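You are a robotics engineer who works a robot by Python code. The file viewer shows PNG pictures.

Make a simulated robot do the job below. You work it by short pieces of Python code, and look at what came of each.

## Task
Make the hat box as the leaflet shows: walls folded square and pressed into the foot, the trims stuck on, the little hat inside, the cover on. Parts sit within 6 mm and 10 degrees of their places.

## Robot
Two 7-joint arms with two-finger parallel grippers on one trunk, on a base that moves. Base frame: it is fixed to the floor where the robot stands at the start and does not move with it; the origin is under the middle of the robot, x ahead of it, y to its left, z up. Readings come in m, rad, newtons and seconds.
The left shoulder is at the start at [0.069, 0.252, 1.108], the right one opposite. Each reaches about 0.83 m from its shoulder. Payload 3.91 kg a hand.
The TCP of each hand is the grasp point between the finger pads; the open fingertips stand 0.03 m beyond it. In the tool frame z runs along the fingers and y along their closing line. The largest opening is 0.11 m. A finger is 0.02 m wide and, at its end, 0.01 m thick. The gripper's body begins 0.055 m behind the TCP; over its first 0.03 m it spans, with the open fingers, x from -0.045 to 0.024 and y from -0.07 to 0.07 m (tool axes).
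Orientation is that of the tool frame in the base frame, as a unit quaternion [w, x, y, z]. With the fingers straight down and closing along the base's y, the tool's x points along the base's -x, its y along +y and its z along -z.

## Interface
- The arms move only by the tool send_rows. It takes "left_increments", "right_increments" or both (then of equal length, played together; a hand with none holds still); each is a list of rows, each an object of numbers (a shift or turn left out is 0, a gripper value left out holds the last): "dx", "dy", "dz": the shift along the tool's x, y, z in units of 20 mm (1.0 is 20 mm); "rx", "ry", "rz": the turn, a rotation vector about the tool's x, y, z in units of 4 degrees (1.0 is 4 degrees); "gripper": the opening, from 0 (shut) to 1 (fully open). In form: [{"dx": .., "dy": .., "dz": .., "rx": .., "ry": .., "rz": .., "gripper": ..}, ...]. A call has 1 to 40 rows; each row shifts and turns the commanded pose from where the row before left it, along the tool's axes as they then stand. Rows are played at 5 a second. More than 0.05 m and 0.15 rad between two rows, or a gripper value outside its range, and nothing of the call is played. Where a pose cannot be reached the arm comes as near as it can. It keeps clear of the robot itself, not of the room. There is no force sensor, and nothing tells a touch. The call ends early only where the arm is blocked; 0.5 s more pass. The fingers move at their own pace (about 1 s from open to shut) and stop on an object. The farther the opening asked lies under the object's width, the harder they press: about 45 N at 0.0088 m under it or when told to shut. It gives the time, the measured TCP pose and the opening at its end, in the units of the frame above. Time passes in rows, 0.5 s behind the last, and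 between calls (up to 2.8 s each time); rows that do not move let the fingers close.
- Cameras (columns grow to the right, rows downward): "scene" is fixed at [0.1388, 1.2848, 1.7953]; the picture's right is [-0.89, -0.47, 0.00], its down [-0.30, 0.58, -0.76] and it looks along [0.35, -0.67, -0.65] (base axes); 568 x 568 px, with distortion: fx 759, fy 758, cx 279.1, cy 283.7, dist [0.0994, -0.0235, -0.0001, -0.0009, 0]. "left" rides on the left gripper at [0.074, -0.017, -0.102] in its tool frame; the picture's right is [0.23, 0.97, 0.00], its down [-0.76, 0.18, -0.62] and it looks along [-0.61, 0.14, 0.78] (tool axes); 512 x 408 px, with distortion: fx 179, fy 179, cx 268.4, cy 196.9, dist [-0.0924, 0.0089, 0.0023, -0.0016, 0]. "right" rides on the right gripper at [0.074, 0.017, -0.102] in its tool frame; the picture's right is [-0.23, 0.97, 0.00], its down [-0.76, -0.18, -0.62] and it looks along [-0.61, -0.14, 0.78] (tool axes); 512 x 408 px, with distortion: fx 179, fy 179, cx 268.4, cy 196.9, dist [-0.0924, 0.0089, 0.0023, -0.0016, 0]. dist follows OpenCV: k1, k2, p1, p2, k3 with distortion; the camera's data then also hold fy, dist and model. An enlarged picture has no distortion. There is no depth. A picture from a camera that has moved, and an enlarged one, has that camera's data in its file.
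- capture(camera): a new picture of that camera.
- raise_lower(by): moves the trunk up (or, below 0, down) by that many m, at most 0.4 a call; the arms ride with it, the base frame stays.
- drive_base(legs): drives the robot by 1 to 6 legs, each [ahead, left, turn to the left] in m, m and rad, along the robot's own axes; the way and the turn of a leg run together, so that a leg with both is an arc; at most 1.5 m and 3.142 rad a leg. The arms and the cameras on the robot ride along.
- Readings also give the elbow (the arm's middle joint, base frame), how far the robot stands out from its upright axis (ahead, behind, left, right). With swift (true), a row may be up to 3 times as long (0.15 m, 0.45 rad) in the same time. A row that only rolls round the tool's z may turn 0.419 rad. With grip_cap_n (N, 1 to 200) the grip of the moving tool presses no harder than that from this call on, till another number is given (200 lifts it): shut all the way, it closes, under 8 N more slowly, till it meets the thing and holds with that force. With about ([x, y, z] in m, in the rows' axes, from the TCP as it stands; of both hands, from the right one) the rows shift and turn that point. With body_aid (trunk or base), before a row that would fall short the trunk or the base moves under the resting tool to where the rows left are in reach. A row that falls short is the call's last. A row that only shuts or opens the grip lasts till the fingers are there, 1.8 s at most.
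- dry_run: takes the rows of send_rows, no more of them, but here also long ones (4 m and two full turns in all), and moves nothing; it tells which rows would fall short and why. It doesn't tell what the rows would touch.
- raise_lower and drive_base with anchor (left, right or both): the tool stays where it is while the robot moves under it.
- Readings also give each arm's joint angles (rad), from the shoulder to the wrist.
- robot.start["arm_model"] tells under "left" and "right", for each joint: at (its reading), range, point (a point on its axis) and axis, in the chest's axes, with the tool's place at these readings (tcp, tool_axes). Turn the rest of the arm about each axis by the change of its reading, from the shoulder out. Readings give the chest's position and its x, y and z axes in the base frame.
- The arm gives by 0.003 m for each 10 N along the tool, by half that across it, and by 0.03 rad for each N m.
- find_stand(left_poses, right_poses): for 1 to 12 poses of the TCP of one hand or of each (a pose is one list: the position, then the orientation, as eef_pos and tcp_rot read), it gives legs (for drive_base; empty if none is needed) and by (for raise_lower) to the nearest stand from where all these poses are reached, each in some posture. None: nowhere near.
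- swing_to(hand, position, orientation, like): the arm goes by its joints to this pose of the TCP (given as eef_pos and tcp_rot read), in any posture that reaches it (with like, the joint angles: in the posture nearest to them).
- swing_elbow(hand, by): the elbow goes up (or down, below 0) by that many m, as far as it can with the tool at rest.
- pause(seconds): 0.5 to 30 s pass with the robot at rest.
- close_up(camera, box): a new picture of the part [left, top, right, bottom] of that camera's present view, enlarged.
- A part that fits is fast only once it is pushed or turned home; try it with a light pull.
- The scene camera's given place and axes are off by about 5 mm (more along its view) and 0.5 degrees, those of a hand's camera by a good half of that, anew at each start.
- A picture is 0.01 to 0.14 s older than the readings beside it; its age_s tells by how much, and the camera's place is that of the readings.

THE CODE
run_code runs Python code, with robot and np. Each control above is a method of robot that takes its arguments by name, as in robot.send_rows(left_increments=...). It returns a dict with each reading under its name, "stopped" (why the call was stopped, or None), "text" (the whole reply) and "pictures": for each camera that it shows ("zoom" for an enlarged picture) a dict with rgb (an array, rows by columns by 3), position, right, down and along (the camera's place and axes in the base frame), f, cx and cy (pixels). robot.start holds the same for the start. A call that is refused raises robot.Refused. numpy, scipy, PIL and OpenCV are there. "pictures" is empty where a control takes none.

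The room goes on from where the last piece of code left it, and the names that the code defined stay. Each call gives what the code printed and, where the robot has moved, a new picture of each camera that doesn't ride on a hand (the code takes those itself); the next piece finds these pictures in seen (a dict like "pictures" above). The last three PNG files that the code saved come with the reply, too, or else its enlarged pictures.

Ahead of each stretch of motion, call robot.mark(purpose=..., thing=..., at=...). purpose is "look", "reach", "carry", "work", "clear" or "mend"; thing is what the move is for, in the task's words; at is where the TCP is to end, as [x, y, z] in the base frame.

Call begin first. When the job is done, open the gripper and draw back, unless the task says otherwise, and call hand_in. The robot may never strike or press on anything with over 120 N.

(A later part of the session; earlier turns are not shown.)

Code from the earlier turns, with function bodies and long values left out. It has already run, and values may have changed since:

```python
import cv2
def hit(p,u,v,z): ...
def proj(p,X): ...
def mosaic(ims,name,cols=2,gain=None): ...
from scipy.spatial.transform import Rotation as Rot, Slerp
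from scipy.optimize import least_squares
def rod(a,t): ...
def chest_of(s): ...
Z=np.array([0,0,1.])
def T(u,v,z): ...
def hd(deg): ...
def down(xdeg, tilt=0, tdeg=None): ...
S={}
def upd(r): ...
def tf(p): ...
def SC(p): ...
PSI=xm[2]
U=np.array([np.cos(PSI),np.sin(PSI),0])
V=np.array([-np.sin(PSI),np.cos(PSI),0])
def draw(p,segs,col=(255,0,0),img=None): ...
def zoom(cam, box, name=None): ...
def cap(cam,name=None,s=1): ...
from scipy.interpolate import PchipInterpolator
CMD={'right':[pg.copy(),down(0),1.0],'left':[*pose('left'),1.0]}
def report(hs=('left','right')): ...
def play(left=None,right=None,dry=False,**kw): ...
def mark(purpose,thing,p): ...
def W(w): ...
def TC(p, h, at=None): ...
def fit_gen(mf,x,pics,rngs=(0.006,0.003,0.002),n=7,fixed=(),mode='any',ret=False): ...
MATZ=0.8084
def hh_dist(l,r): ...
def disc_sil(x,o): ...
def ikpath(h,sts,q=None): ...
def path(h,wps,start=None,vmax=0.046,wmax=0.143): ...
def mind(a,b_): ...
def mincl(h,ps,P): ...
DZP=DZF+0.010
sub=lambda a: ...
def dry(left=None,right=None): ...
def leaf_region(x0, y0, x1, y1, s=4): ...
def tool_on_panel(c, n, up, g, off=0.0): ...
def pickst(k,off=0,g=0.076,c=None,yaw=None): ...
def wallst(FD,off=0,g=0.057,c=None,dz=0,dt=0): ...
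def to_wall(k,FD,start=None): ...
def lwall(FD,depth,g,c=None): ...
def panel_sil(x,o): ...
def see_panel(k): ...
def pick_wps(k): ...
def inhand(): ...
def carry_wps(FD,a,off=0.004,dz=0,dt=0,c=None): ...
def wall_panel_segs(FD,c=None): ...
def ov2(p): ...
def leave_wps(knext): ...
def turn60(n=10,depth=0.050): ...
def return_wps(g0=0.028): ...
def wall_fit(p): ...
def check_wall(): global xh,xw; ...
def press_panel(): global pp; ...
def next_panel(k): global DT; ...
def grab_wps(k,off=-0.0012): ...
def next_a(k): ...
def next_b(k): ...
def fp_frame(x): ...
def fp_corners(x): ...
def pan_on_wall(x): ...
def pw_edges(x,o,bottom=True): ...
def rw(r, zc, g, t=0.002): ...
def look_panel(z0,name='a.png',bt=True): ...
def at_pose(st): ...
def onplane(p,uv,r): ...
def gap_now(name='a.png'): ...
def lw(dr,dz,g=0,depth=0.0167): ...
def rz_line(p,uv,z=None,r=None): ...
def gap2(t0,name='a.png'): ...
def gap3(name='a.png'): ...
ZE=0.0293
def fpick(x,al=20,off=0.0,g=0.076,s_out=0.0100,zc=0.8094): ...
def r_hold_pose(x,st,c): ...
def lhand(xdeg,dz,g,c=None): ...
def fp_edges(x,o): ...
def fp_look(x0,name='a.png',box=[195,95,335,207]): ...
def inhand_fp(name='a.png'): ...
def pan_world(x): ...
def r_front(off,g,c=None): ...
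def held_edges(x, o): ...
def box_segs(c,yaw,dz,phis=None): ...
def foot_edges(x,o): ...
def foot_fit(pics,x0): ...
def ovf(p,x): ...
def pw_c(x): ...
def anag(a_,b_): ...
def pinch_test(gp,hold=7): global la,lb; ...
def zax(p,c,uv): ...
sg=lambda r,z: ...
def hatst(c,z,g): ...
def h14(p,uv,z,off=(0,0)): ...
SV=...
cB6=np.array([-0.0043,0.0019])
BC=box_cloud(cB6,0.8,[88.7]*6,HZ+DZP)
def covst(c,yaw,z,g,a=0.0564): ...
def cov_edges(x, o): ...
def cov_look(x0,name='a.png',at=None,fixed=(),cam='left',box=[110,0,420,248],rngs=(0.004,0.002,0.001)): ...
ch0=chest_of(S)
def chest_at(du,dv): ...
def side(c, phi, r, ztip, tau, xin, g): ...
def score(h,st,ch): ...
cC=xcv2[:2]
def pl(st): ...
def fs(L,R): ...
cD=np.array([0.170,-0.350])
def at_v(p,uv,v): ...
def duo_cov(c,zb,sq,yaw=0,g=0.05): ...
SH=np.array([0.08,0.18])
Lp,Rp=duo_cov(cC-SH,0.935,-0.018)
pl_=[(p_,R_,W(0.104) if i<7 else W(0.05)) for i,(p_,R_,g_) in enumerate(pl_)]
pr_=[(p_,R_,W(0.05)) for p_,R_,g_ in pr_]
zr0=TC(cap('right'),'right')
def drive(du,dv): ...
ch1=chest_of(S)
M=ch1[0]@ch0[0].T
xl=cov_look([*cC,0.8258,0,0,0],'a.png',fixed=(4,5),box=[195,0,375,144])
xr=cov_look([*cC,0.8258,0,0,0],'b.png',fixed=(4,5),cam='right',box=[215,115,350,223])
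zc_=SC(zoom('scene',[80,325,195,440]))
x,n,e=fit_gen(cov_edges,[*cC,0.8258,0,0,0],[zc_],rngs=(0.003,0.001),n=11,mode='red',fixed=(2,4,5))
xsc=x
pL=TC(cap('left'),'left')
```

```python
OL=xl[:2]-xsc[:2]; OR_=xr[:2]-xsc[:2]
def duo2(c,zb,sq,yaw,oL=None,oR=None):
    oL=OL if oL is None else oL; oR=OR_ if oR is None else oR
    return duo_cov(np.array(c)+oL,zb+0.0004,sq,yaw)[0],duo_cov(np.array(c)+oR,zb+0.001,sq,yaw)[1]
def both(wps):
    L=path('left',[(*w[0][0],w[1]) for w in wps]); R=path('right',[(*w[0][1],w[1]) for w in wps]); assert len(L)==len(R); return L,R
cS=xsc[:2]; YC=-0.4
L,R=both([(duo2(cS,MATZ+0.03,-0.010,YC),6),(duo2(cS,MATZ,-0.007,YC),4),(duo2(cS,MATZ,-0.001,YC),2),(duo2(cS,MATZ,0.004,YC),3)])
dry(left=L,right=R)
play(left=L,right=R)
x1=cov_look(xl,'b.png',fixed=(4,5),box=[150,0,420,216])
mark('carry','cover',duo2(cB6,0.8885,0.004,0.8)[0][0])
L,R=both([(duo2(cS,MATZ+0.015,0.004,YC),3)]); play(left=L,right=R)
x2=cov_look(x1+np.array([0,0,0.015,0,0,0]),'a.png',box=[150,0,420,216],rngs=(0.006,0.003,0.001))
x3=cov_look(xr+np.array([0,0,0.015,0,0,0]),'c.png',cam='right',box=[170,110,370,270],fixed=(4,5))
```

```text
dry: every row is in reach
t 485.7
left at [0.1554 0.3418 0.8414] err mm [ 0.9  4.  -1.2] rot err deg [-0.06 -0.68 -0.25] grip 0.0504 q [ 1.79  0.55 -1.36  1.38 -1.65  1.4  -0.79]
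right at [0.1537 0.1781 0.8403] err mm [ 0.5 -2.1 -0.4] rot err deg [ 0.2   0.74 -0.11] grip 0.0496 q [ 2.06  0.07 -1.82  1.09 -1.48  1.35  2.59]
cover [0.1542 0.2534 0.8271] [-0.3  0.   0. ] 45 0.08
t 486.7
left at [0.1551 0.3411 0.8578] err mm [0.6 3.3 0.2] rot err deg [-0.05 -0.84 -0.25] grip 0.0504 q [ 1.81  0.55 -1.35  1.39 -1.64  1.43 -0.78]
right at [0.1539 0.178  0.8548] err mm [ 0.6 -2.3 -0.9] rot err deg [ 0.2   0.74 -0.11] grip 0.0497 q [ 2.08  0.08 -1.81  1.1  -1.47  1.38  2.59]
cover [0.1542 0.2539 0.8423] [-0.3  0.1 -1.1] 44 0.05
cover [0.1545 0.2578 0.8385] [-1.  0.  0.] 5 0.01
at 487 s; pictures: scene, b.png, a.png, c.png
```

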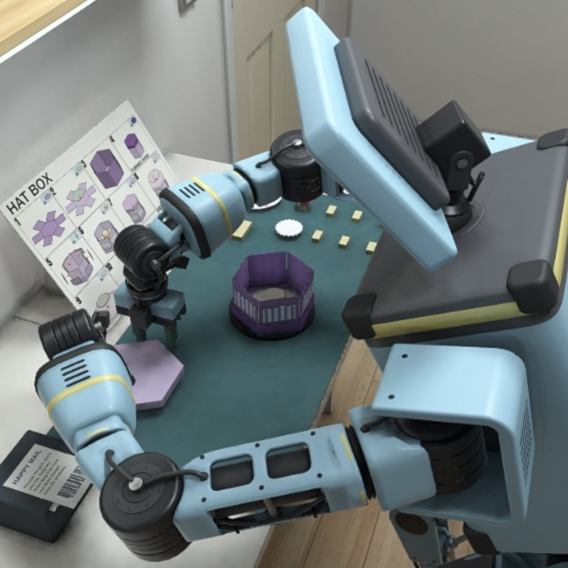

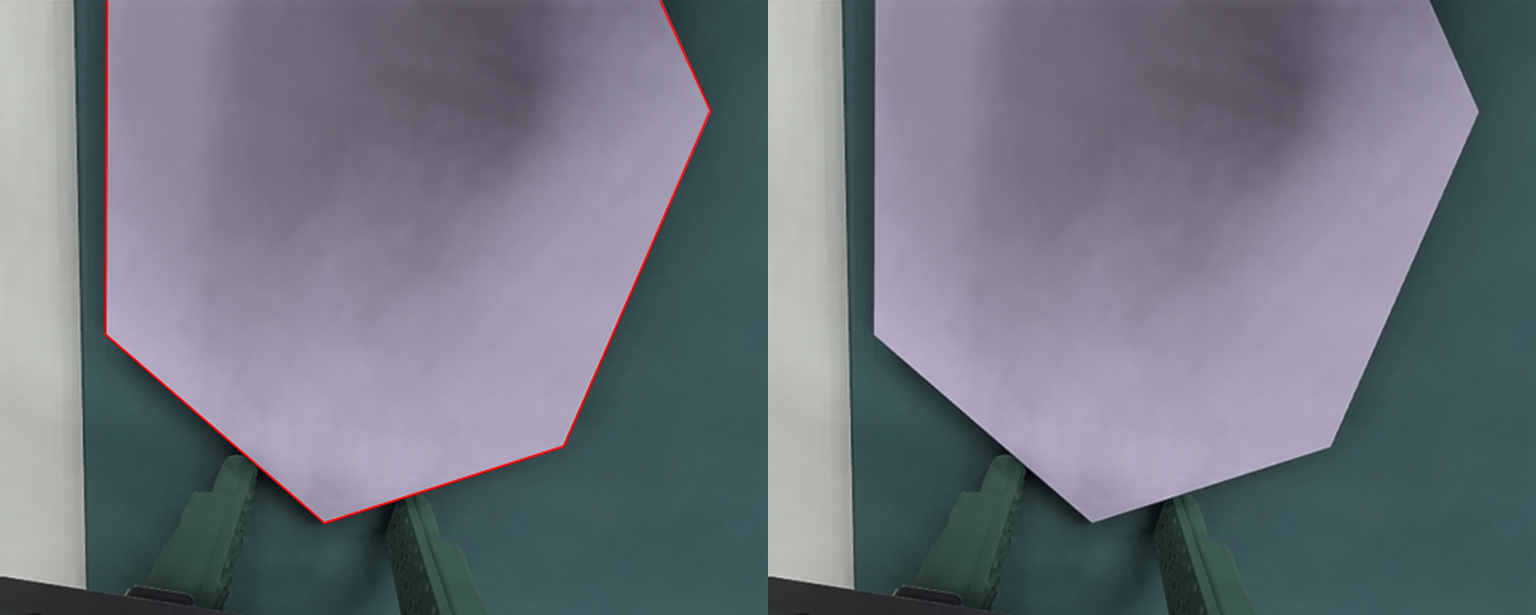

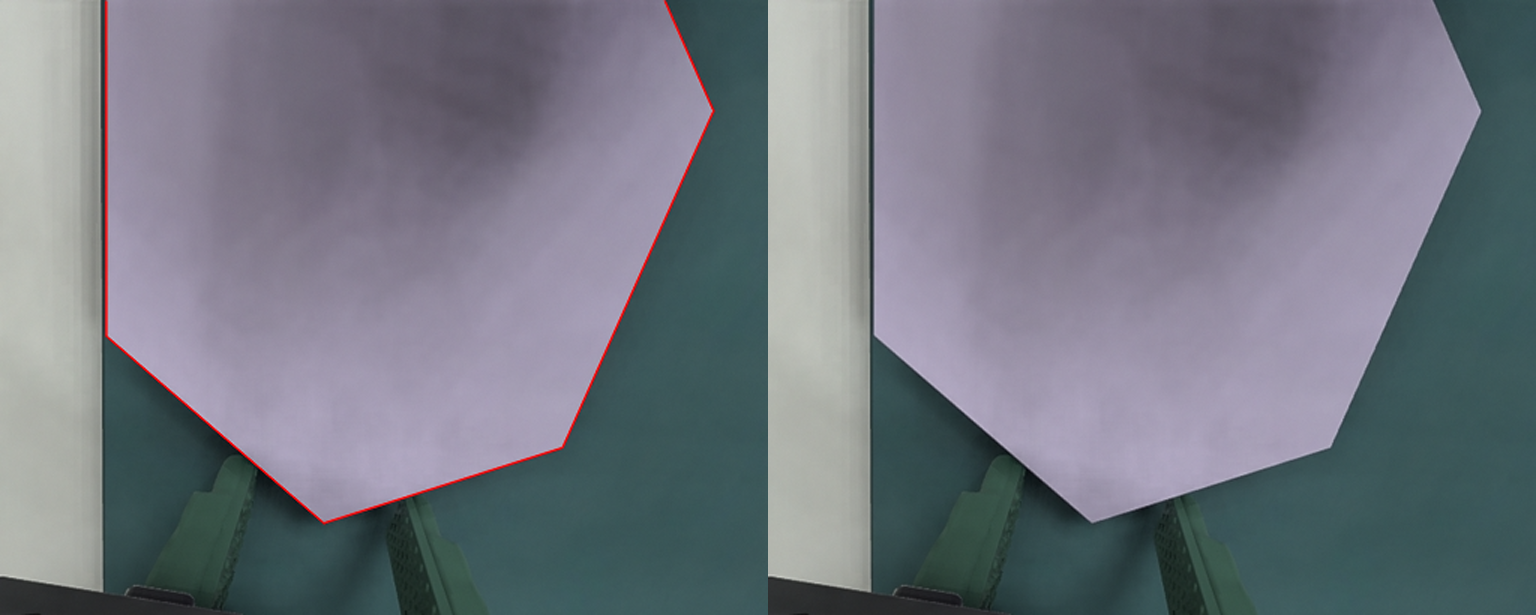

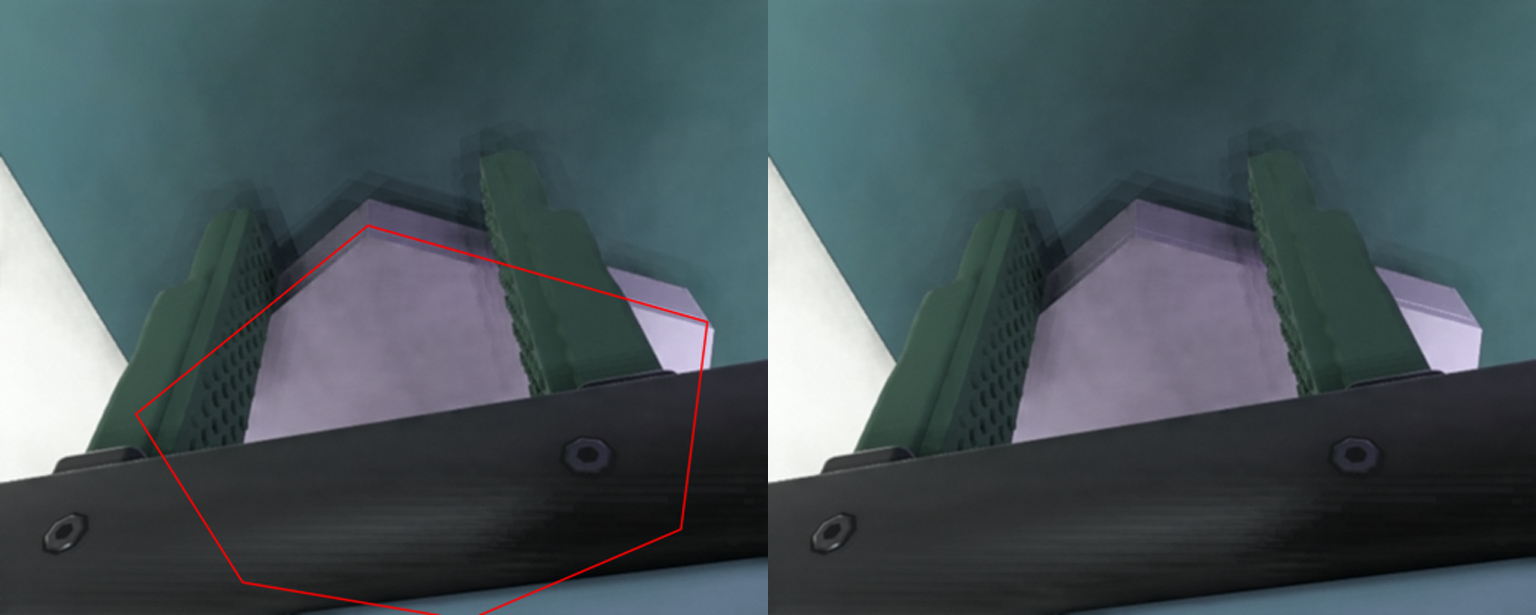

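```python
cT=np.array([-0.0050,0.0017]); oL2=OL-np.array([0.0007,0.0008]); oR2=OR_-np.array([0.0007,0.0008])
def mixst(k,zb):
    c=cS+(cT-cS)*k; return duo2(c,zb,0.004,YC+(0.8-YC)*k,OL+(oL2-OL)*k,OR_+(oR2-OR_)*k)
ks=np.array([0,0.12,0.45,0.9,1.0]); zs_=np.array([MATZ+0.015,0.875,0.925,0.924,0.9105]); ts=np.array([0,5,12,21,26])
tt=np.r_[-0.01,ts,26.01]; f=PchipInterpolator(tt,np.c_[np.r_[ks[0],ks,1],np.r_[zs_[0],zs_,zs_[-1]]])
sts=[mixst(*f(i)) for i in range(1,27)]; L=[s[0] for s in sts]; R=[s[1] for s in sts]
print(mincl('right',R,BC)); print([round(f(i)[1],3) for i in range(1,27)], [round(np.linalg.norm(cS-cT)*(1-f(i)[0]),3) for i in range(1,27)])
dry(left=L,right=R)
play(left=L,right=R)
x4=cov_look([*(cT+oL2+x2[:2]-xl[:2]),0.9105+0.0189,np.radians(0.8),0,0],'b.png',box=[150,0,420,216])
zr=zoom('right',[195,100,345,220]); pr=TC(zr,'right'); zs=SC(zoom('scene',[215,225,330,340]))
mosaic([cv2.resize(i,None,fx=1.5,fy=1.5,interpolation=cv2.INTER_CUBIC) for i in (zr['rgb'],zs['rgb'])],'a.png',gain=0.6)
```

```text
[83, 86, 92, 99, 101, 93, 82, 68, 54, 42, 33, 28, 27, 28, 34, 29, 27, 27, 27, 27, 26, 25, 21, 17, 14, 13]
[np.float64(0.827), np.float64(0.837), np.float64(0.851), np.float64(0.864), np.float64(0.875), np.float64(0.884), np.float64(0.894), np.float64(0.903), np.float64(0.912), np.float64(0.919), np.float64(0.923), np.float64(0.925), np.float64(0.925), np.float64(0.925), np.float64(0.925), np.float64(0.925), np.float64(0.925), np.float64(0.925), np.float64(0.924), np.float64(0.924), np.float64(0.924), np.float64(0.922), np.float64(0.919), np.float64(0.915), np.float64(0.912), np.float64(0.91)] [np.float64(0.296), np.float64(0.29), np.float64(0.281), np.float64(0.272), np.float64(0.262), np.float64(0.252), np.float64(0.239), np.float64(0.225), np.float64(0.21), np.float64(0.194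), np.float64(0.179), np.float64(0.164), np.float64(0.149), np.float64(0.132), np.float64(0.115), np.float64(0.098), np.float64(0.082), np.float64(0.066), np.float64(0.052), np.float64(0.039), np.float64(0.03), np.float64(0.021), np.float64(0.013), np.float64(0.007), np.float64(0.002), np.float64(0.0)]
dry: every row is in reach
t 492.2
left at [-0.0036  0.0873  0.9455] err mm [0.8 3.7 0.8] rot err deg [-0.02 -0.74  0.21] grip 0.0509 q [ 1.92  0.07 -1.39  1.66 -1.7   1.5  -0.  ]
right at [-0.001  -0.0753  0.9439] err mm [ 1.5 -1.4  1.1] rot err deg [0.35 0.76 0.12] grip 0.0498 q [ 2.26  1.02 -1.76  2.13 -1.51  1.51  2.66]
cover [-0.0027 -0.0002  0.9293] [ 0.9  0.5 -1.1] 45 0.05
at 492 s; pictures: scene, b.png, a.png
```

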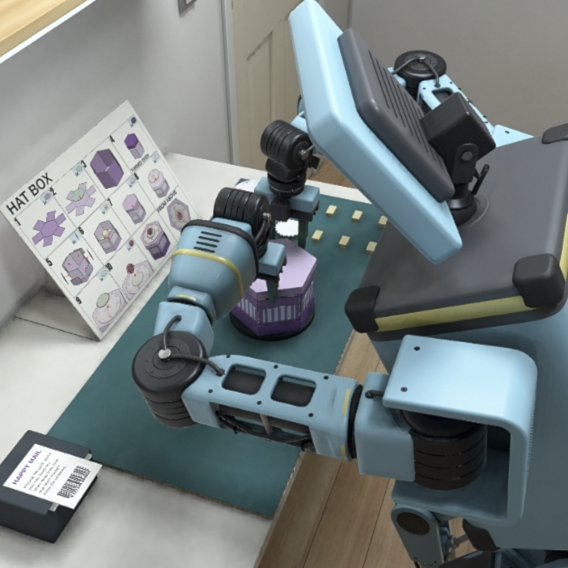

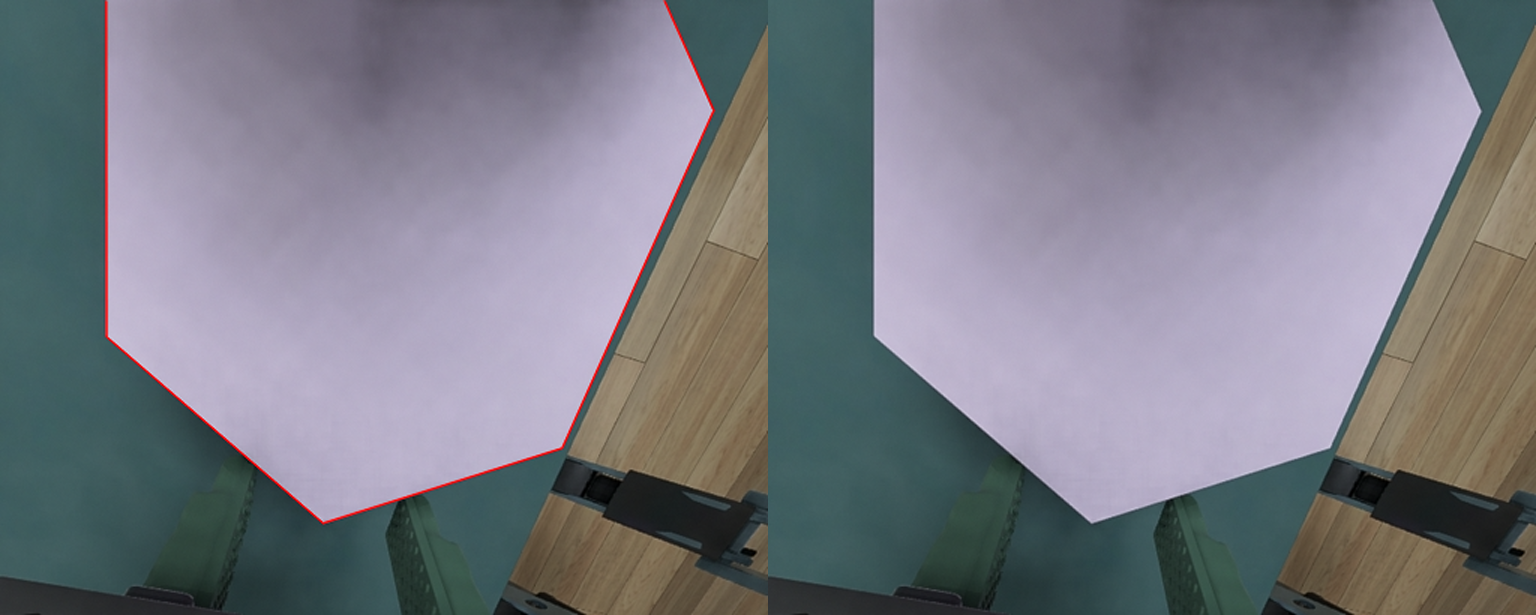

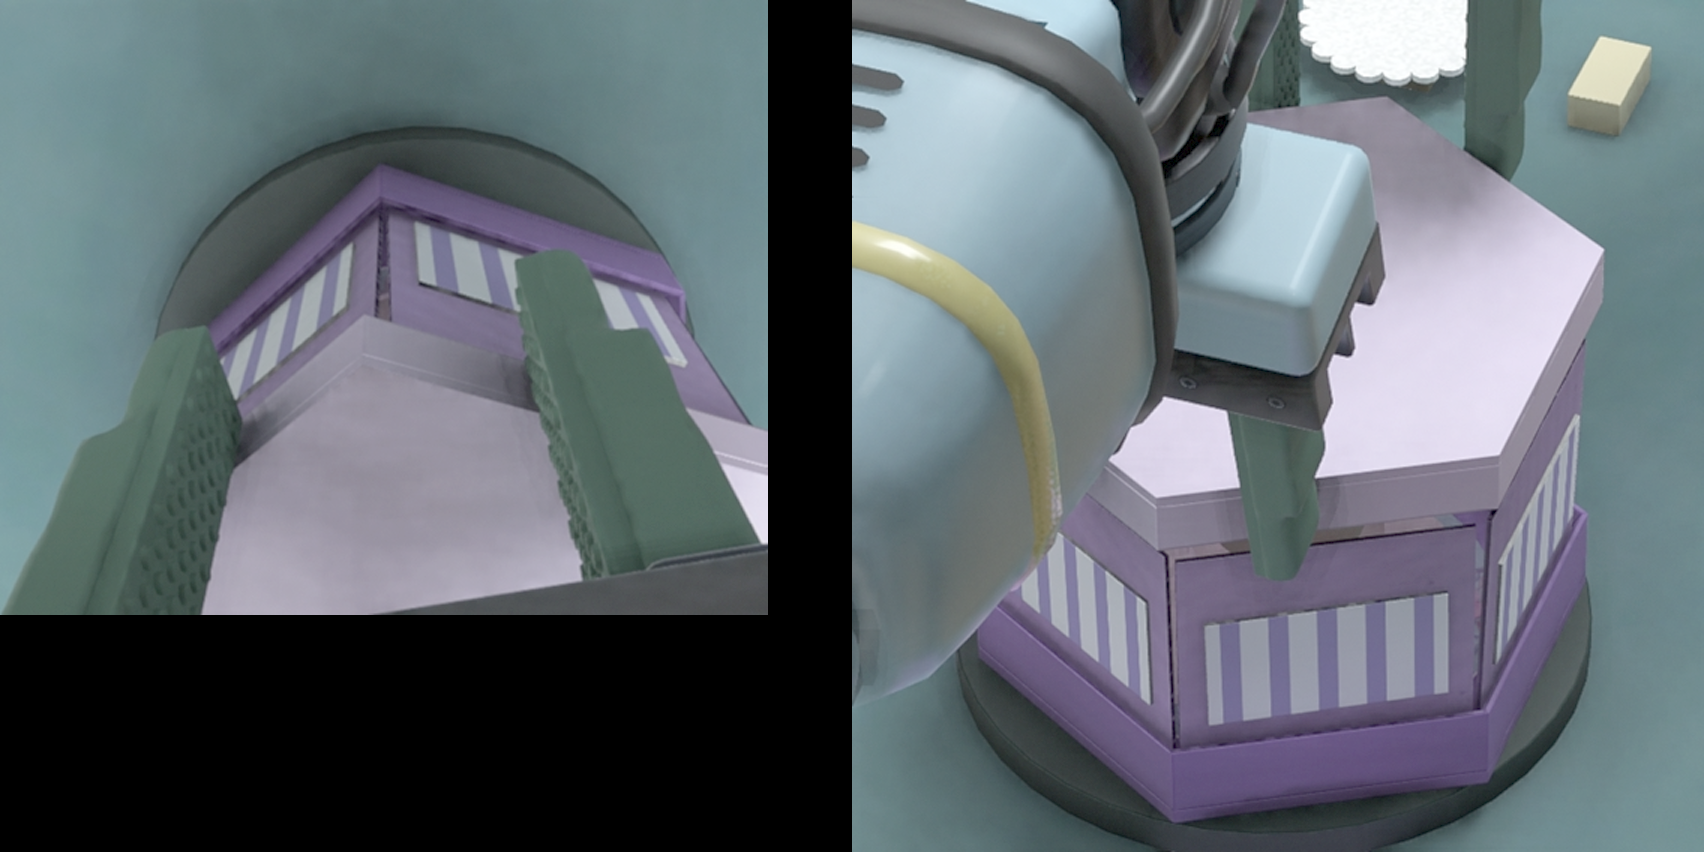

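```python
def cov_v(x,a,dz=0):
    y=np.degrees(x[3]); M=rod(hd(y+90),x[4])@rod(hd(y),x[5]); return T(*x[:3])+M@(hd(y+a)*0.08256+Z*dz)
uv=(np.array([(1386,97),(1604,249),(1499,456),(1156,497),(1158,549),(1497,506)])-[852,0])/1.5-0.17
an=[(270,0),(210,0),(150,0),(90,0),(90,-0.0174),(150,-0.0174)]
for fx in (False,True):
    f=lambda y:np.r_[y[:4],0,0] if not fx else y
    s=least_squares(lambda y:(proj(zs,[cov_v(f(y),a,dz) for a,dz in an])-uv).ravel(),[*cT,0.929,0,0,0],x_scale=[1e-3]*3+[0.02]*3); print(s.x[:3].round(4),np.degrees(s.x[3:]).round(1),s.fun.round(1))
s=least_squares(lambda y:(proj(zs,[cov_v(np.r_[y[:2],0.9288,y[2],0,0],a,dz) for a,dz in an])-uv).ravel(),[*cT,0],x_scale=[1e-3]*2+[0.02]); print('z fixed',s.x[:2].round(4),np.degrees(s.x[2]).round(1),s.fun.round(1))
h15=lambda p,uv,z:tf(hit(p,uv[0]/1.5-0.17,uv[1]/1.5-0.17,z)).round(4)
print('scene foot corners 90,150',h15(zs,(1173-852,821),0.8185),h15(zs,(1489-852,782),0.8185),'model',tf(T(-0.004,0.0019,0)+hd(90.8)*0.0799).round(4),tf(T(-0.004,0.0019,0)+hd(150.8)*0.0799).round(4))
print('right cam: foot corner',h15(pr,(380,165),0.8192),h15(pr,(381,198),0.8433),'-> centre v +0.0799;  cover corner',h15(pr,(366,315),0.9121),h15(pr,(363,362),0.9295),'-> +0.0826')
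```

```text
[-0.0035  0.0031  0.9292] [0.7 0.  0. ] [ 0.2  0.3 -0.4  0.1 -0.2 -1.9 -0.  -1.1 -0.1  1.1  0.5  1.5]
[-0.0027  0.001   0.9275] [ 0.7 -0.2 -0.2] [ 0.4 -0.3 -0.6  0.1 -0.4 -1.5  0.3 -0.9  0.1  1.   0.2  1.7]
z fixed [-0.0033  0.0026] 0.7 [ 0.3  0.4 -0.5  0.2 -0.2 -1.9  0.  -1.1 -0.1  1.   0.4  1.5]
scene foot corners 90,150 [-0.0045  0.0818  0.8185] [-0.0739  0.0415  0.8185] model [-0.0051  0.0818  0.    ] [-0.0737  0.0409  0.    ]
right cam: foot corner [-0.0045 -0.0726  0.8192] [-0.0046 -0.0727  0.8433] -> centre v +0.0799;  cover corner [-0.0028 -0.078   0.9121] [-0.0027 -0.079   0.9295] -> +0.0826
at 492 s; pictures: none, as the robot has not moved
```

```python
cT2=cT+np.array([-0.0018,0.0])
cs=lambda zb,sq=0.004:duo2(cT2,zb,sq,0.8,oL2,oR2)
L,R=both([(cs(0.9065),2),(cs(0.8955),5)]); play(left=L,right=R)
x5=cov_look(x4+np.array([-0.0018,0,-0.015,0,0,0]),'b.png',box=[150,0,420,216]); print((x5[:3]-x4[:3]-[-0.0018,0,-0.015])*1000)
zr=zoom('right',[195,100,345,220]); zs=SC(zoom('scene',[215,225,330,340]))
mosaic([cv2.resize(i,None,fx=1.5,fy=1.5,interpolation=cv2.INTER_CUBIC) for i in (zr['rgb'],zs['rgb'])],'a.png',gain=0.6)
```

```text
t 494.3
left at [-0.0055  0.0856  0.9302] err mm [0.8 2.  0.5] rot err deg [-0.2  -0.84 -0.3 ] grip 0.0509 q [ 1.9   0.07 -1.41  1.66 -1.72  1.48  0.  ]
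right at [-0.0027 -0.0764  0.9266] err mm [ 1.6 -2.5 -1.2] rot err deg [ 0.35  0.76 -0.04] grip 0.0498 q [ 2.22  1.03 -1.77  2.13 -1.54  1.48  2.66]
cover [-0.0047 -0.0004  0.9138] [ 0.9  0.1 -0.4] 45 0.05
[-0.1372 -0.1962 -0.469 ]
at 494 s; pictures: scene, b.png, a.png
```

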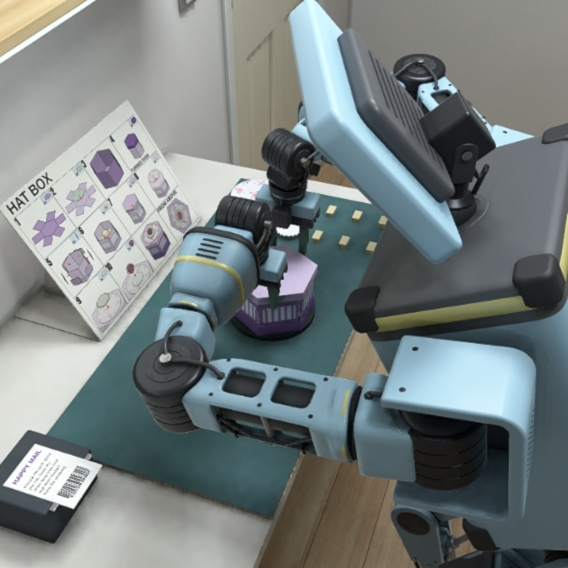

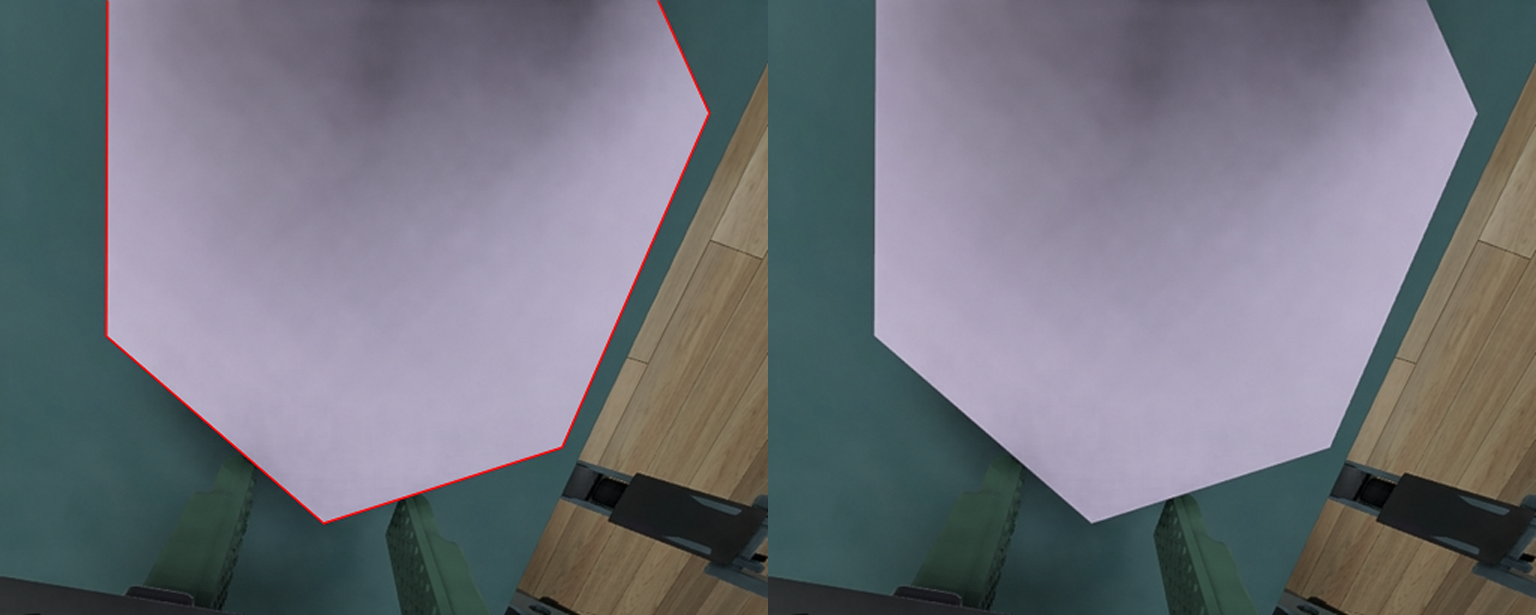

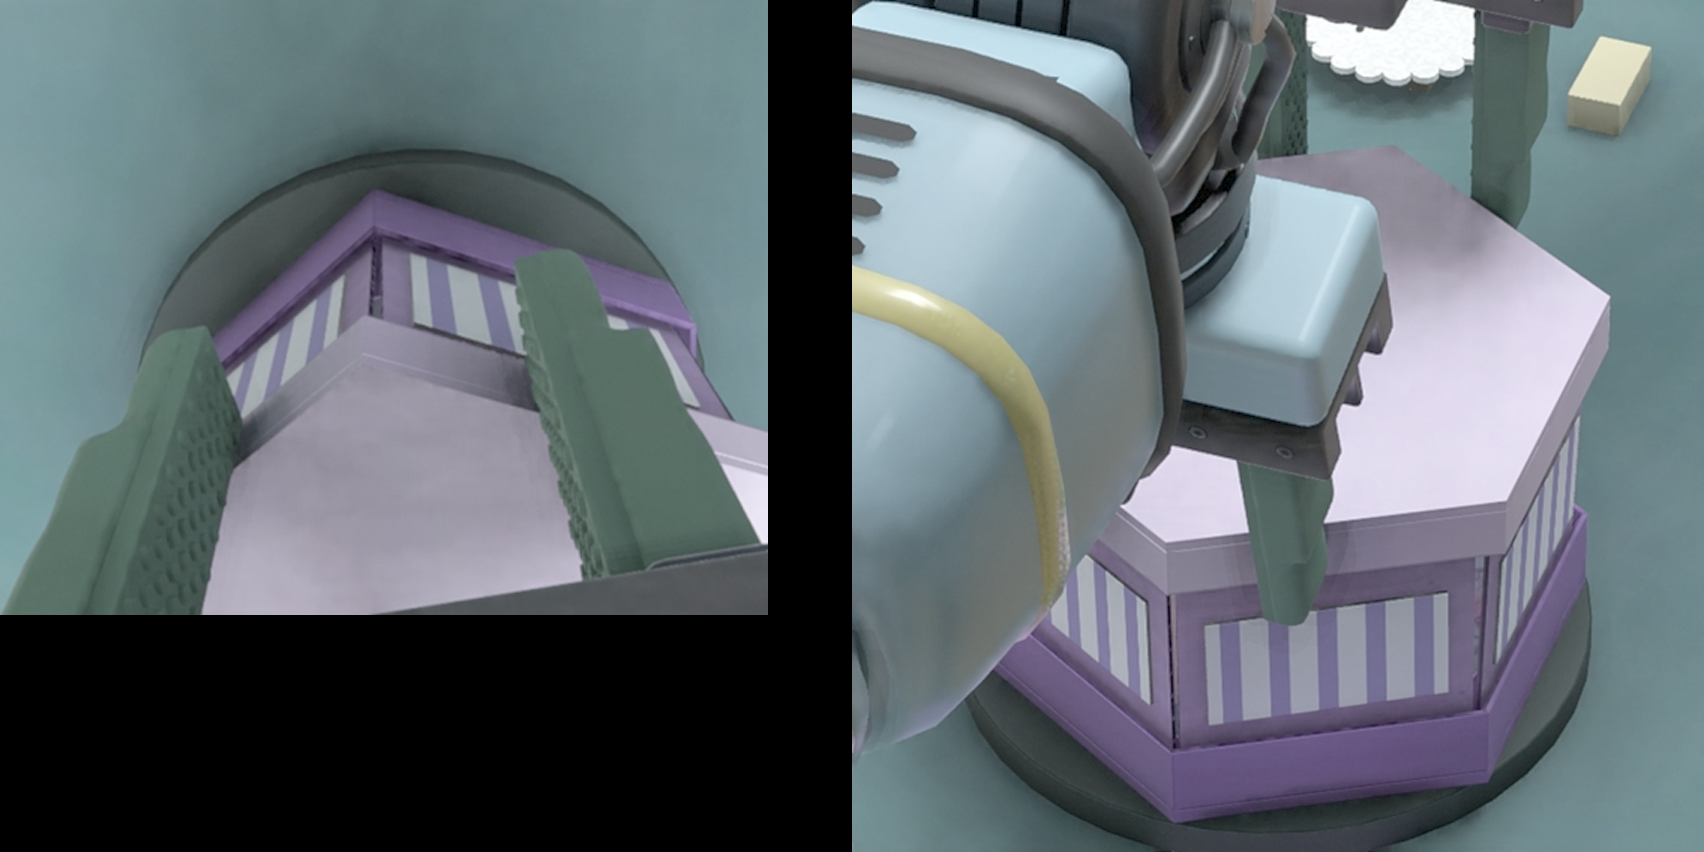

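```python
mark('work','cover',cs(0.8845)[0][0])
L,R=both([(cs(0.8875),4),(cs(0.8840),3),(cs(0.8840),1)]); play(left=L,right=R)
x6c=cov_look(x5+np.array([0,0,-0.0105,0,0,0]),'b.png',box=[150,0,420,216]); print('slip mm',(x6c[:3]-x5[:3]-[0,0,-0.0115])*1000)
zr1=zoom('right',[195,100,345,220]); zs1=SC(zoom('scene',[215,225,330,340]))
mosaic([cv2.resize(i,None,fx=1.5,fy=1.5,interpolation=cv2.INTER_CUBIC) for i in (zr1['rgb'],zs1['rgb'])],'a.png',gain=0.6)
```

```text
t 495.9
left at [-0.0051  0.087   0.9217] err mm [1.2 3.4 3.5] rot err deg [ 0.09 -0.34 -0.26] grip 0.0511 q [ 1.88  0.08 -1.42  1.67 -1.74  1.47  0.  ]
right at [-0.0033 -0.0752  0.9208] err mm [ 0.9 -1.3  4.5] rot err deg [ 0.44  0.68 -0.12] grip 0.0503 q [ 2.21  1.03 -1.78  2.13 -1.57  1.47  2.66]
cover [-0.0047 -0.0003  0.9027] [ 0.7  0.3 -0.5] 45 0.04
slip mm [-0.0749  0.0917  0.3746]
at 496 s; pictures: scene, b.png, a.png
```

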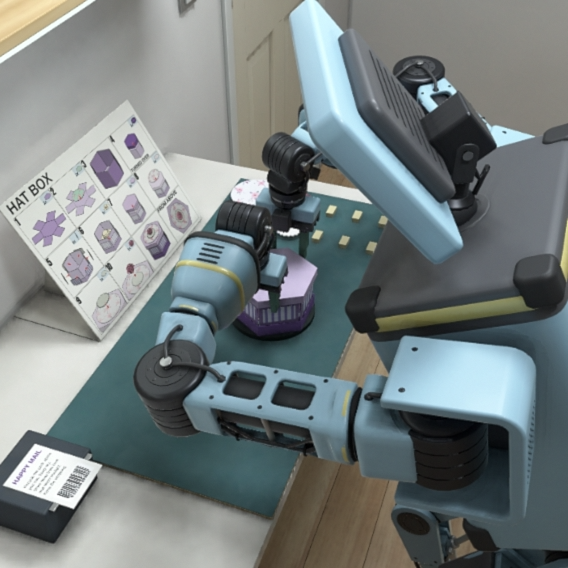

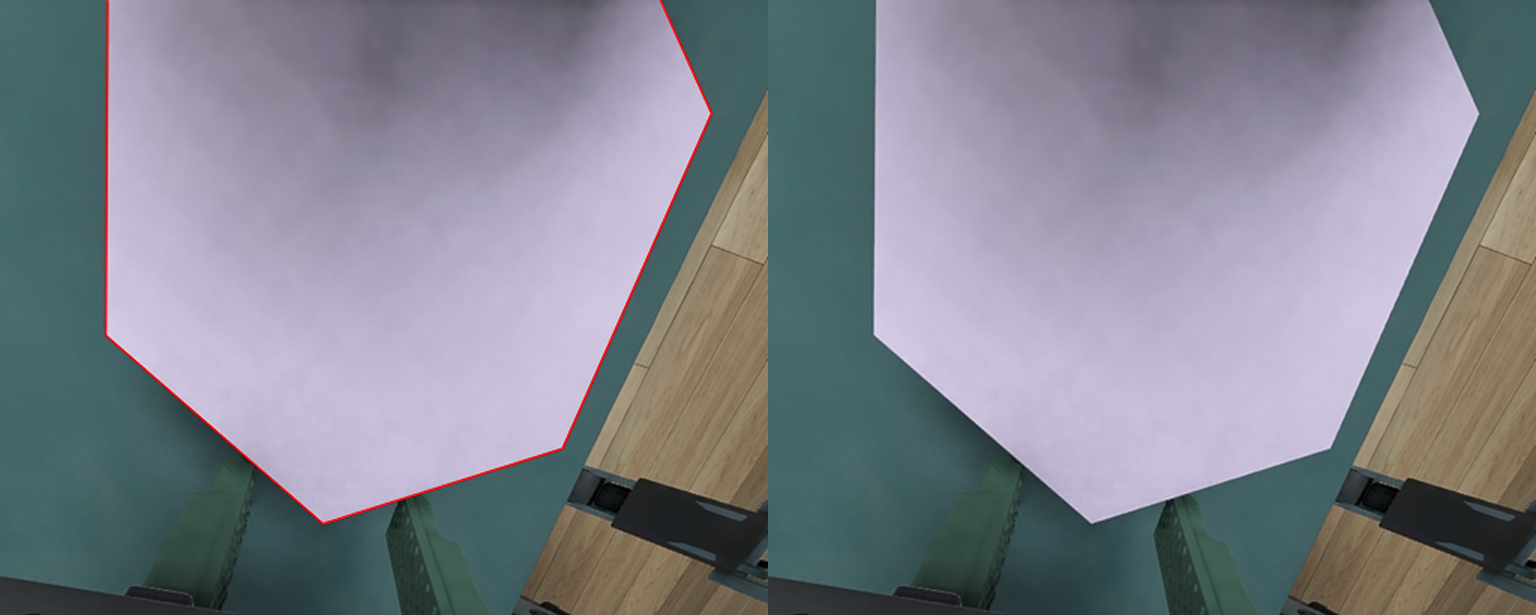

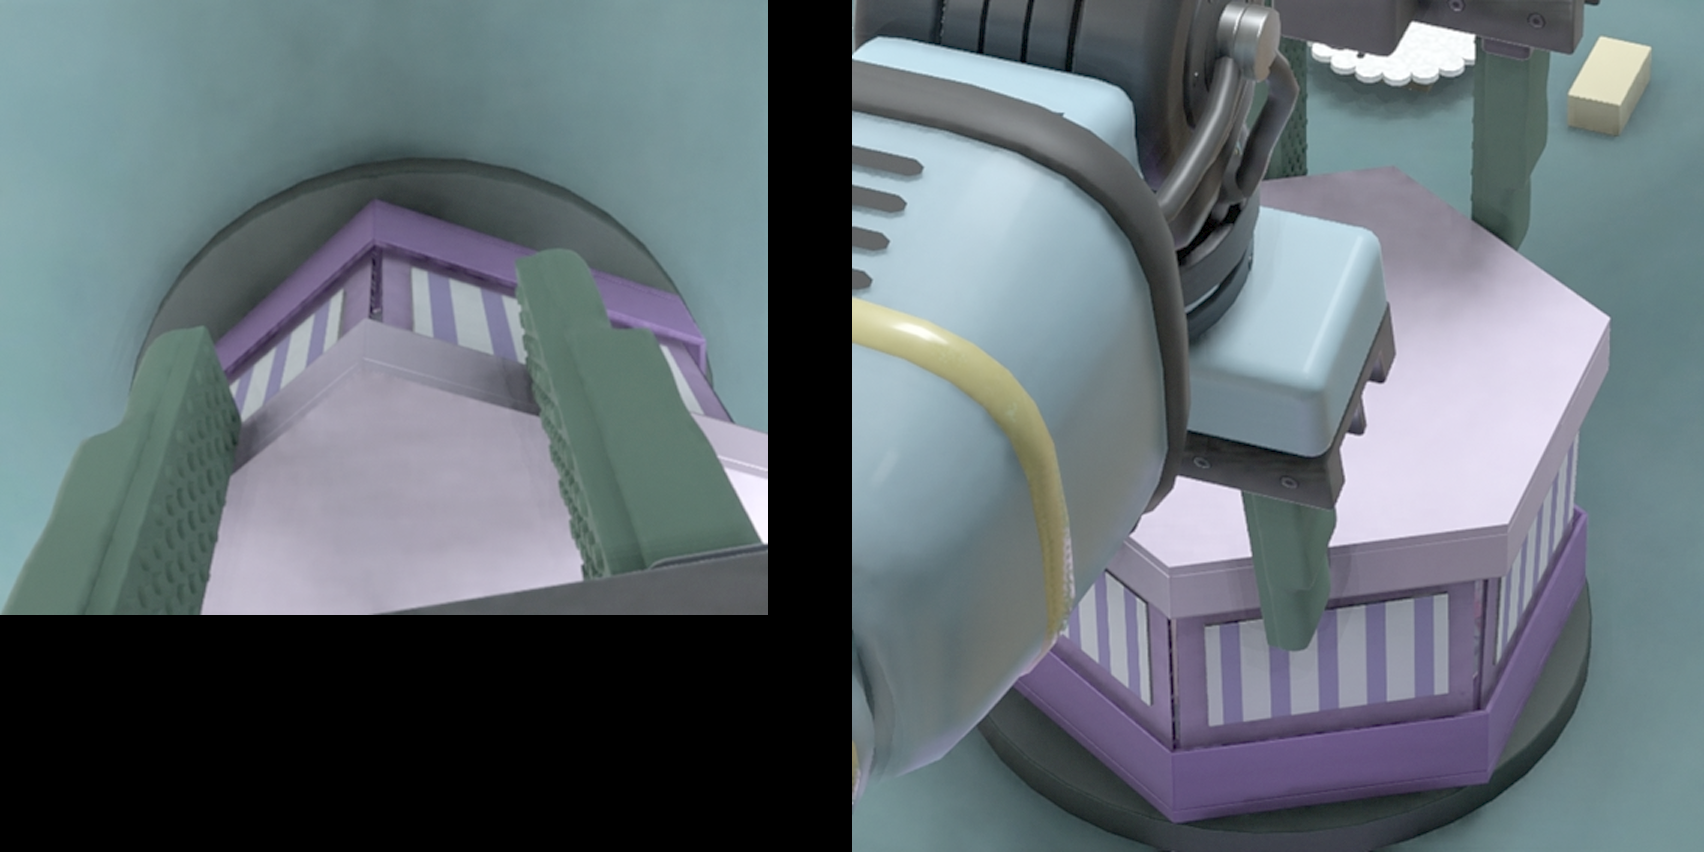

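```python
L,R=both([(cs(0.8880),2),(cs(0.8935),2)]); play(left=L,right=R)
zs2=SC(zoom('scene',[215,225,330,340]))
mosaic([cv2.resize(i,None,fx=1.5,fy=1.5,interpolation=cv2.INTER_CUBIC) for i in (anag(zs1,zs2),zs2['rgb'])],'a.png')
```

```text
t 497.2
left at [-0.0059  0.0873  0.9278] err mm [0.4 3.7 0.1] rot err deg [ 0.11 -0.66 -0.26] grip 0.0511 q [ 1.89  0.08 -1.41  1.67 -1.73  1.48  0.01]
right at [-0.003  -0.0748  0.9251] err mm [ 1.3 -0.9 -0.7] rot err deg [ 0.42  0.84 -0.2 ] grip 0.0502 q [ 2.22  1.02 -1.77  2.13 -1.55  1.48  2.66]
at 497 s; pictures: scene, a.png
```

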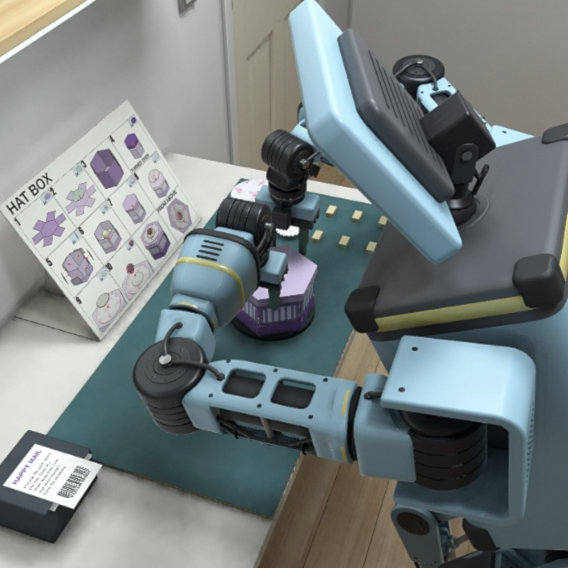

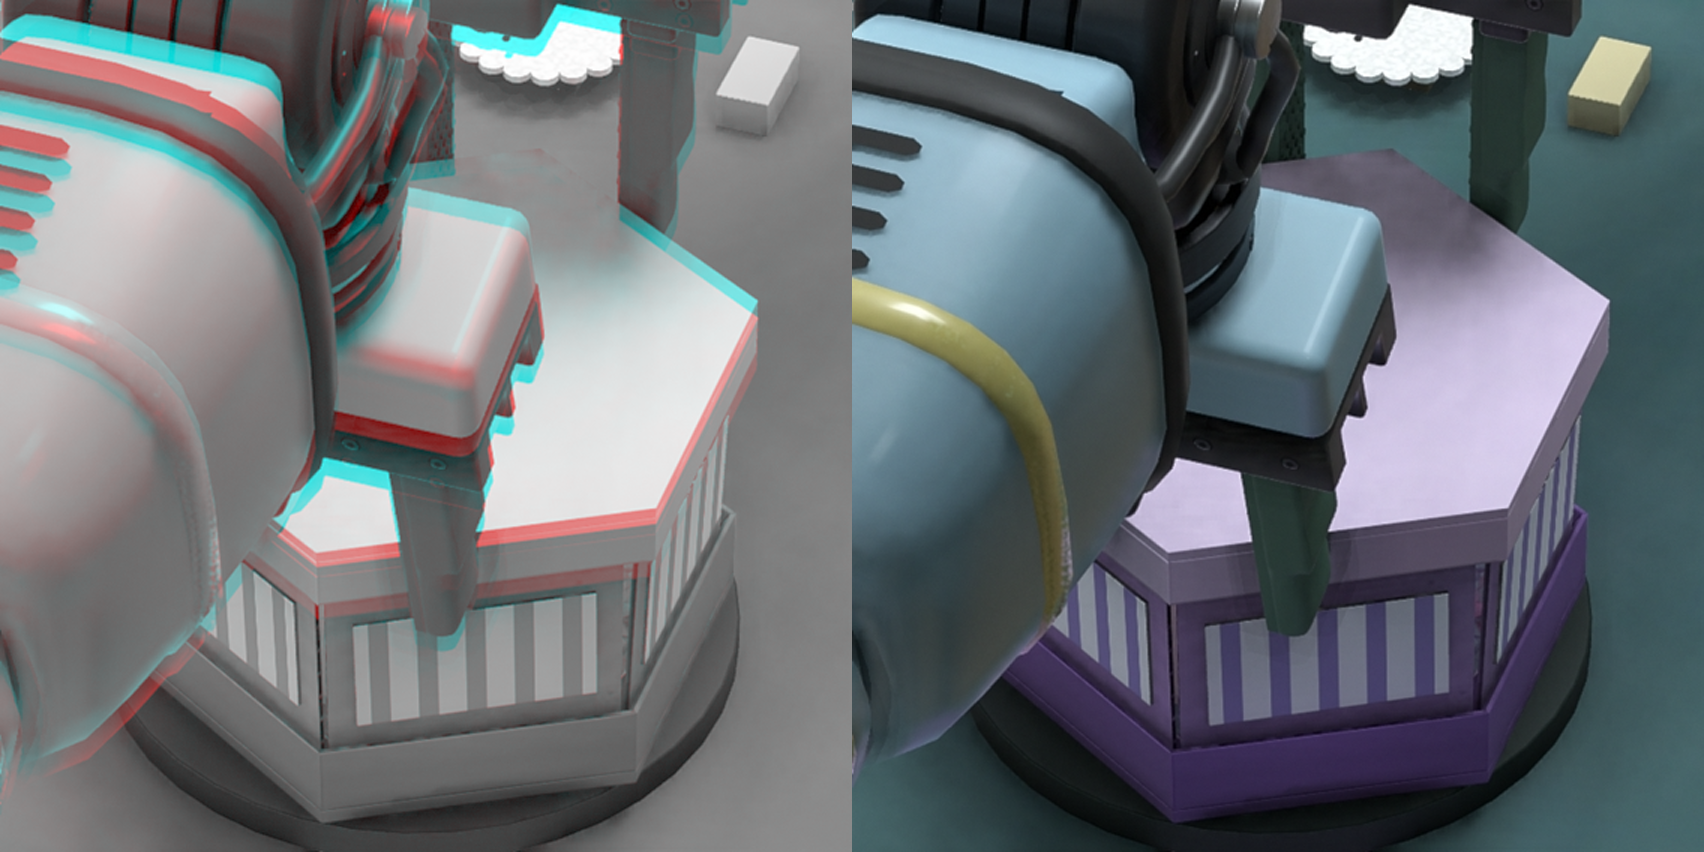

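```python
xd,n,e=fit_gen(disc_sil,[*T(*cD,0)[:2],0.8221,0.060],[SV['disc']],rngs=(0.004,0.002,0.001),n=1,mode='any',fixed=(2,)); cD=tf(np.r_[xd[:2],xd[2]])[:2]; print('disc',cD,xd[3],n,e)
def duo_disc(c,zd,sq,phi,cfg,g=0.04,tau=10,dl=0.0012,dr=0.002):
    # zd: underside of the disc
    d=np.sqrt(0.06**2-(g/2)**2)-sq
    if cfg=='A': return side(c,phi,d,zd-dl,tau,True,g),side(c,phi+180,d,zd-dr,0,False,g)
    return side(c,phi,d,zd-dr,0,False,g),side(c,phi+180,d,zd-dl,tau,True,g)
print('apart',hh_dist(*duo_disc(cD,0.8206,0.002,90,'A')),hh_dist(*duo_disc(cD,0.8206,0.002,90,'B')))
res=[]
for du,dv in ((0.08,-0.18),(0.12,-0.18),(0.12,-0.24),(0.12,-0.30),(0.14,-0.22)):
    ch=chest_at(du,dv)
    for phi in (60,75,90,105,120,135):
        for cfg in 'AB':
            a_=duo_disc(cD,0.8206,0,phi,cfg); b_=duo_disc(cT2,0.915,0,phi,cfg)
            sc=[score('left',a_[0],ch)[0],score('right',a_[1],ch)[0],score('left',b_[0],ch)[0],score('right',b_[1],ch)[0]]
            res.append((min(sc),min(sc[:2]),du,dv,phi,cfg,sc))
for r in sorted(res,reverse=True)[:8]: print(r)
print()
for r in sorted(res,key=lambda r:-r[1])[:6]: print(r)
```

```text
disc [ 0.1702 -0.3498] 0.060014604259505416 48 0.05
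apart 0.011583243771849926 0.011583243771849926
(0.26, 0.29, 0.12, -0.24, 75, 'B', [0.29, 0.46, 0.31, 0.26])
(0.25, 0.33, 0.12, -0.24, 90, 'B', [0.33, 0.52, 0.25, 0.28])
(0.23, 0.27, 0.14, -0.22, 75, 'B', [0.27, 0.45, 0.23, 0.31])
(0.21, 0.21, 0.08, -0.18, 105, 'A', [0.21, 0.4, 0.28, 0.24])
(0.2, 0.2, 0.14, -0.22, 75, 'A', [0.36, 0.2, 0.28, 0.2])
(0.2, 0.2, 0.14, -0.22, 60, 'B', [0.2, 0.39, 0.28, 0.26])
(0.2, 0.2, 0.12, -0.24, 60, 'B', [0.2, 0.41, 0.31, 0.21])
(0.19, 0.24, 0.08, -0.18, 120, 'A', [0.24, 0.45, 0.19, 0.27])

(-0.49, 0.48, 0.12, -0.3, 135, 'A', [0.51, 0.48, 0.06, -0.49])
(-0.12, 0.46, 0.12, -0.24, 135, 'A', [0.47, 0.46, -0.12, 0.06])
(-0.52, 0.44, 0.12, -0.3, 120, 'A', [0.55, 0.44, 0.16, -0.52])
(0.07, 0.43, 0.12, -0.3, 75, 'B', [0.43, 0.47, 0.34, 0.07])
(0.08, 0.42, 0.12, -0.24, 120, 'A', [0.49, 0.42, 0.08, 0.1])
(-0.3, 0.42, 0.14, -0.22, 135, 'A', [0.42, 0.44, -0.3, 0.14])
at 497 s; pictures: none, as the robot has not moved
```

```python
res=[]
for du,dv in ((0.06,-0.18),(0.08,-0.16),(0.08,-0.19),(0.08,-0.22),(0.10,-0.18),(0.10,-0.21)):
    ch=chest_at(du,dv)
    for phi in (100,108,116):
        a_=duo_disc(cD,0.8206,0,phi,'A',0.036,13); b_=duo_disc(cT2,0.912,0,phi,'A',0.036,13)
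        sc=[score('left',a_[0],ch)[0],score('right',a_[1],ch)[0],score('left',b_[0],ch)[0],score('right',b_[1],ch)[0]]
        res.append((min(sc),du,dv,phi,sc))
    print(du,dv,[[score(h,(T(*c),down(xd_),0.5),ch)[0] for c in ((0.055,-0.25,0.848),(0.052,-0.34,0.85),(-0.005,0.002,0.94))] for h,xd_ in (('left',-60),('right',-20))])
for r in sorted(res,reverse=True)[:6]: print(r)
print(hh_dist(*duo_disc(cD,0.8206,0.002,108,'A',0.036,13)))
```

```text
0.06 -0.18 [[0.35, -0.04, 0.33], [0.48, 0.44, 0.1]]
0.08 -0.16 [[0.31, -0.21, 0.32], [0.46, 0.42, 0.18]]
0.08 -0.19 [[0.39, 0.1, 0.33], [0.47, 0.44, 0.08]]
0.08 -0.22 [[0.38, 0.21, 0.33], [0.48, 0.45, -0.28]]
0.1 -0.18 [[0.38, 0.09, 0.33], [0.46, 0.42, 0.12]]
0.1 -0.21 [[0.37, 0.2, 0.33], [0.47, 0.44, -0.04]]
(0.26, 0.08, -0.19, 108, [0.3, 0.41, 0.26, 0.26])
(0.23, 0.06, -0.18, 116, [0.23, 0.45, 0.27, 0.27])
(0.21, 0.08, -0.19, 100, [0.28, 0.39, 0.32, 0.21])
(0.21, 0.06, -0.18, 108, [0.21, 0.43, 0.33, 0.28])
(0.2, 0.1, -0.21, 108, [0.41, 0.4, 0.2, 0.21])
(0.2, 0.08, -0.19, 116, [0.31, 0.43, 0.2, 0.25])
0.019914610304143224
at 497 s; pictures: none, as the robot has not moved
```

```python
SH2=np.array([0.0,-0.37]); PH=108
dd=lambda c,zd,sq:duo_disc(c,zd,sq,PH,'A',0.036,13)
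Lp,Rp=dd(cD-SH2,0.89,-0.014)
cpr=cT2+oR2; ZCT=0.9066
Rpress=lambda dz,xd_=-84:(T(cpr[0],cpr[1],ZCT+0.0008+ZE+dz),down(xd_),W(0.05))
a1,a2,a3=cs(0.8872),cs(0.8872,-0.008),cs(0.9200,-0.012)
L=path('left',[(*a1[0],2),(*a2[0],3),(*a3[0],3),(T(0.06,0.135,0.965),None,None,4),(Lp[0]+np.array([0,0,0.02])+V*0.03,Lp[1],None,6)])
R=path('right',[(*a1[1],2),(*a2[1],3),(*a3[1],3),(*Rpress(0.012),6),(*Rpress(0.0),2),(*Rpress(-0.014),4),(None,None,None,1)])
CC=np.array([T(cT2[0],cT2[1],z)+hd(0.8+60*k)*0.0715*f+hd(90.8+60*k)*t*f for k in range(6) for t in np.linspace(-0.0413,0.0413,9) for f,z in ((1,0.889),(1,0.898),(1,0.9066),(0.8,0.9066),(0.6,0.9066),(0.4,0.9066))])
print(len(L),len(R),mind(L,R)); print(mincl('left',L,CC)); print(mincl('right',R,CC)); dry(left=L,right=R)
mark('work','cover',R[-1][0])
play(left=L,right=R)
zs3_=SC(zoom('scene',[215,225,330,340]))
mosaic([cv2.resize(i,None,fx=1.5,fy=1.5,interpolation=cv2.INTER_CUBIC) for i in (anag(zs1,zs3_),zs3_['rgb'])],'a.png')
```

```text
18 21 45.0
[0, -1, 1, 6, 8, 9, 16, 26, 30, 36, 46, 57, 62, 67, 71, 76, 80, 82]
[-1, -1, 2, 6, 8, 10, 14, 21, 19, 18, 17, 17, 16, 15, 9, 3, -2, -5, -5, -5, -5]
dry: every row is in reach
t 502.2
left at [0.1437 0.134  0.9353] err mm [0.5 0.7 0.1] rot err deg [-0.03  0.32 -0.09] grip 0.0503 q [ 1.96  0.06 -1.37  1.18 -1.7   1.48 -0.16]
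right at [-0.0033  0.0019  0.9353] err mm [ 2.   2.  12.6] rot err deg [0.3  0.2  0.03] grip 0.0495 q [ 2.26  0.81 -1.76  2.11 -1.49  1.46  2.76]
at 502 s; pictures: scene, a.png
```

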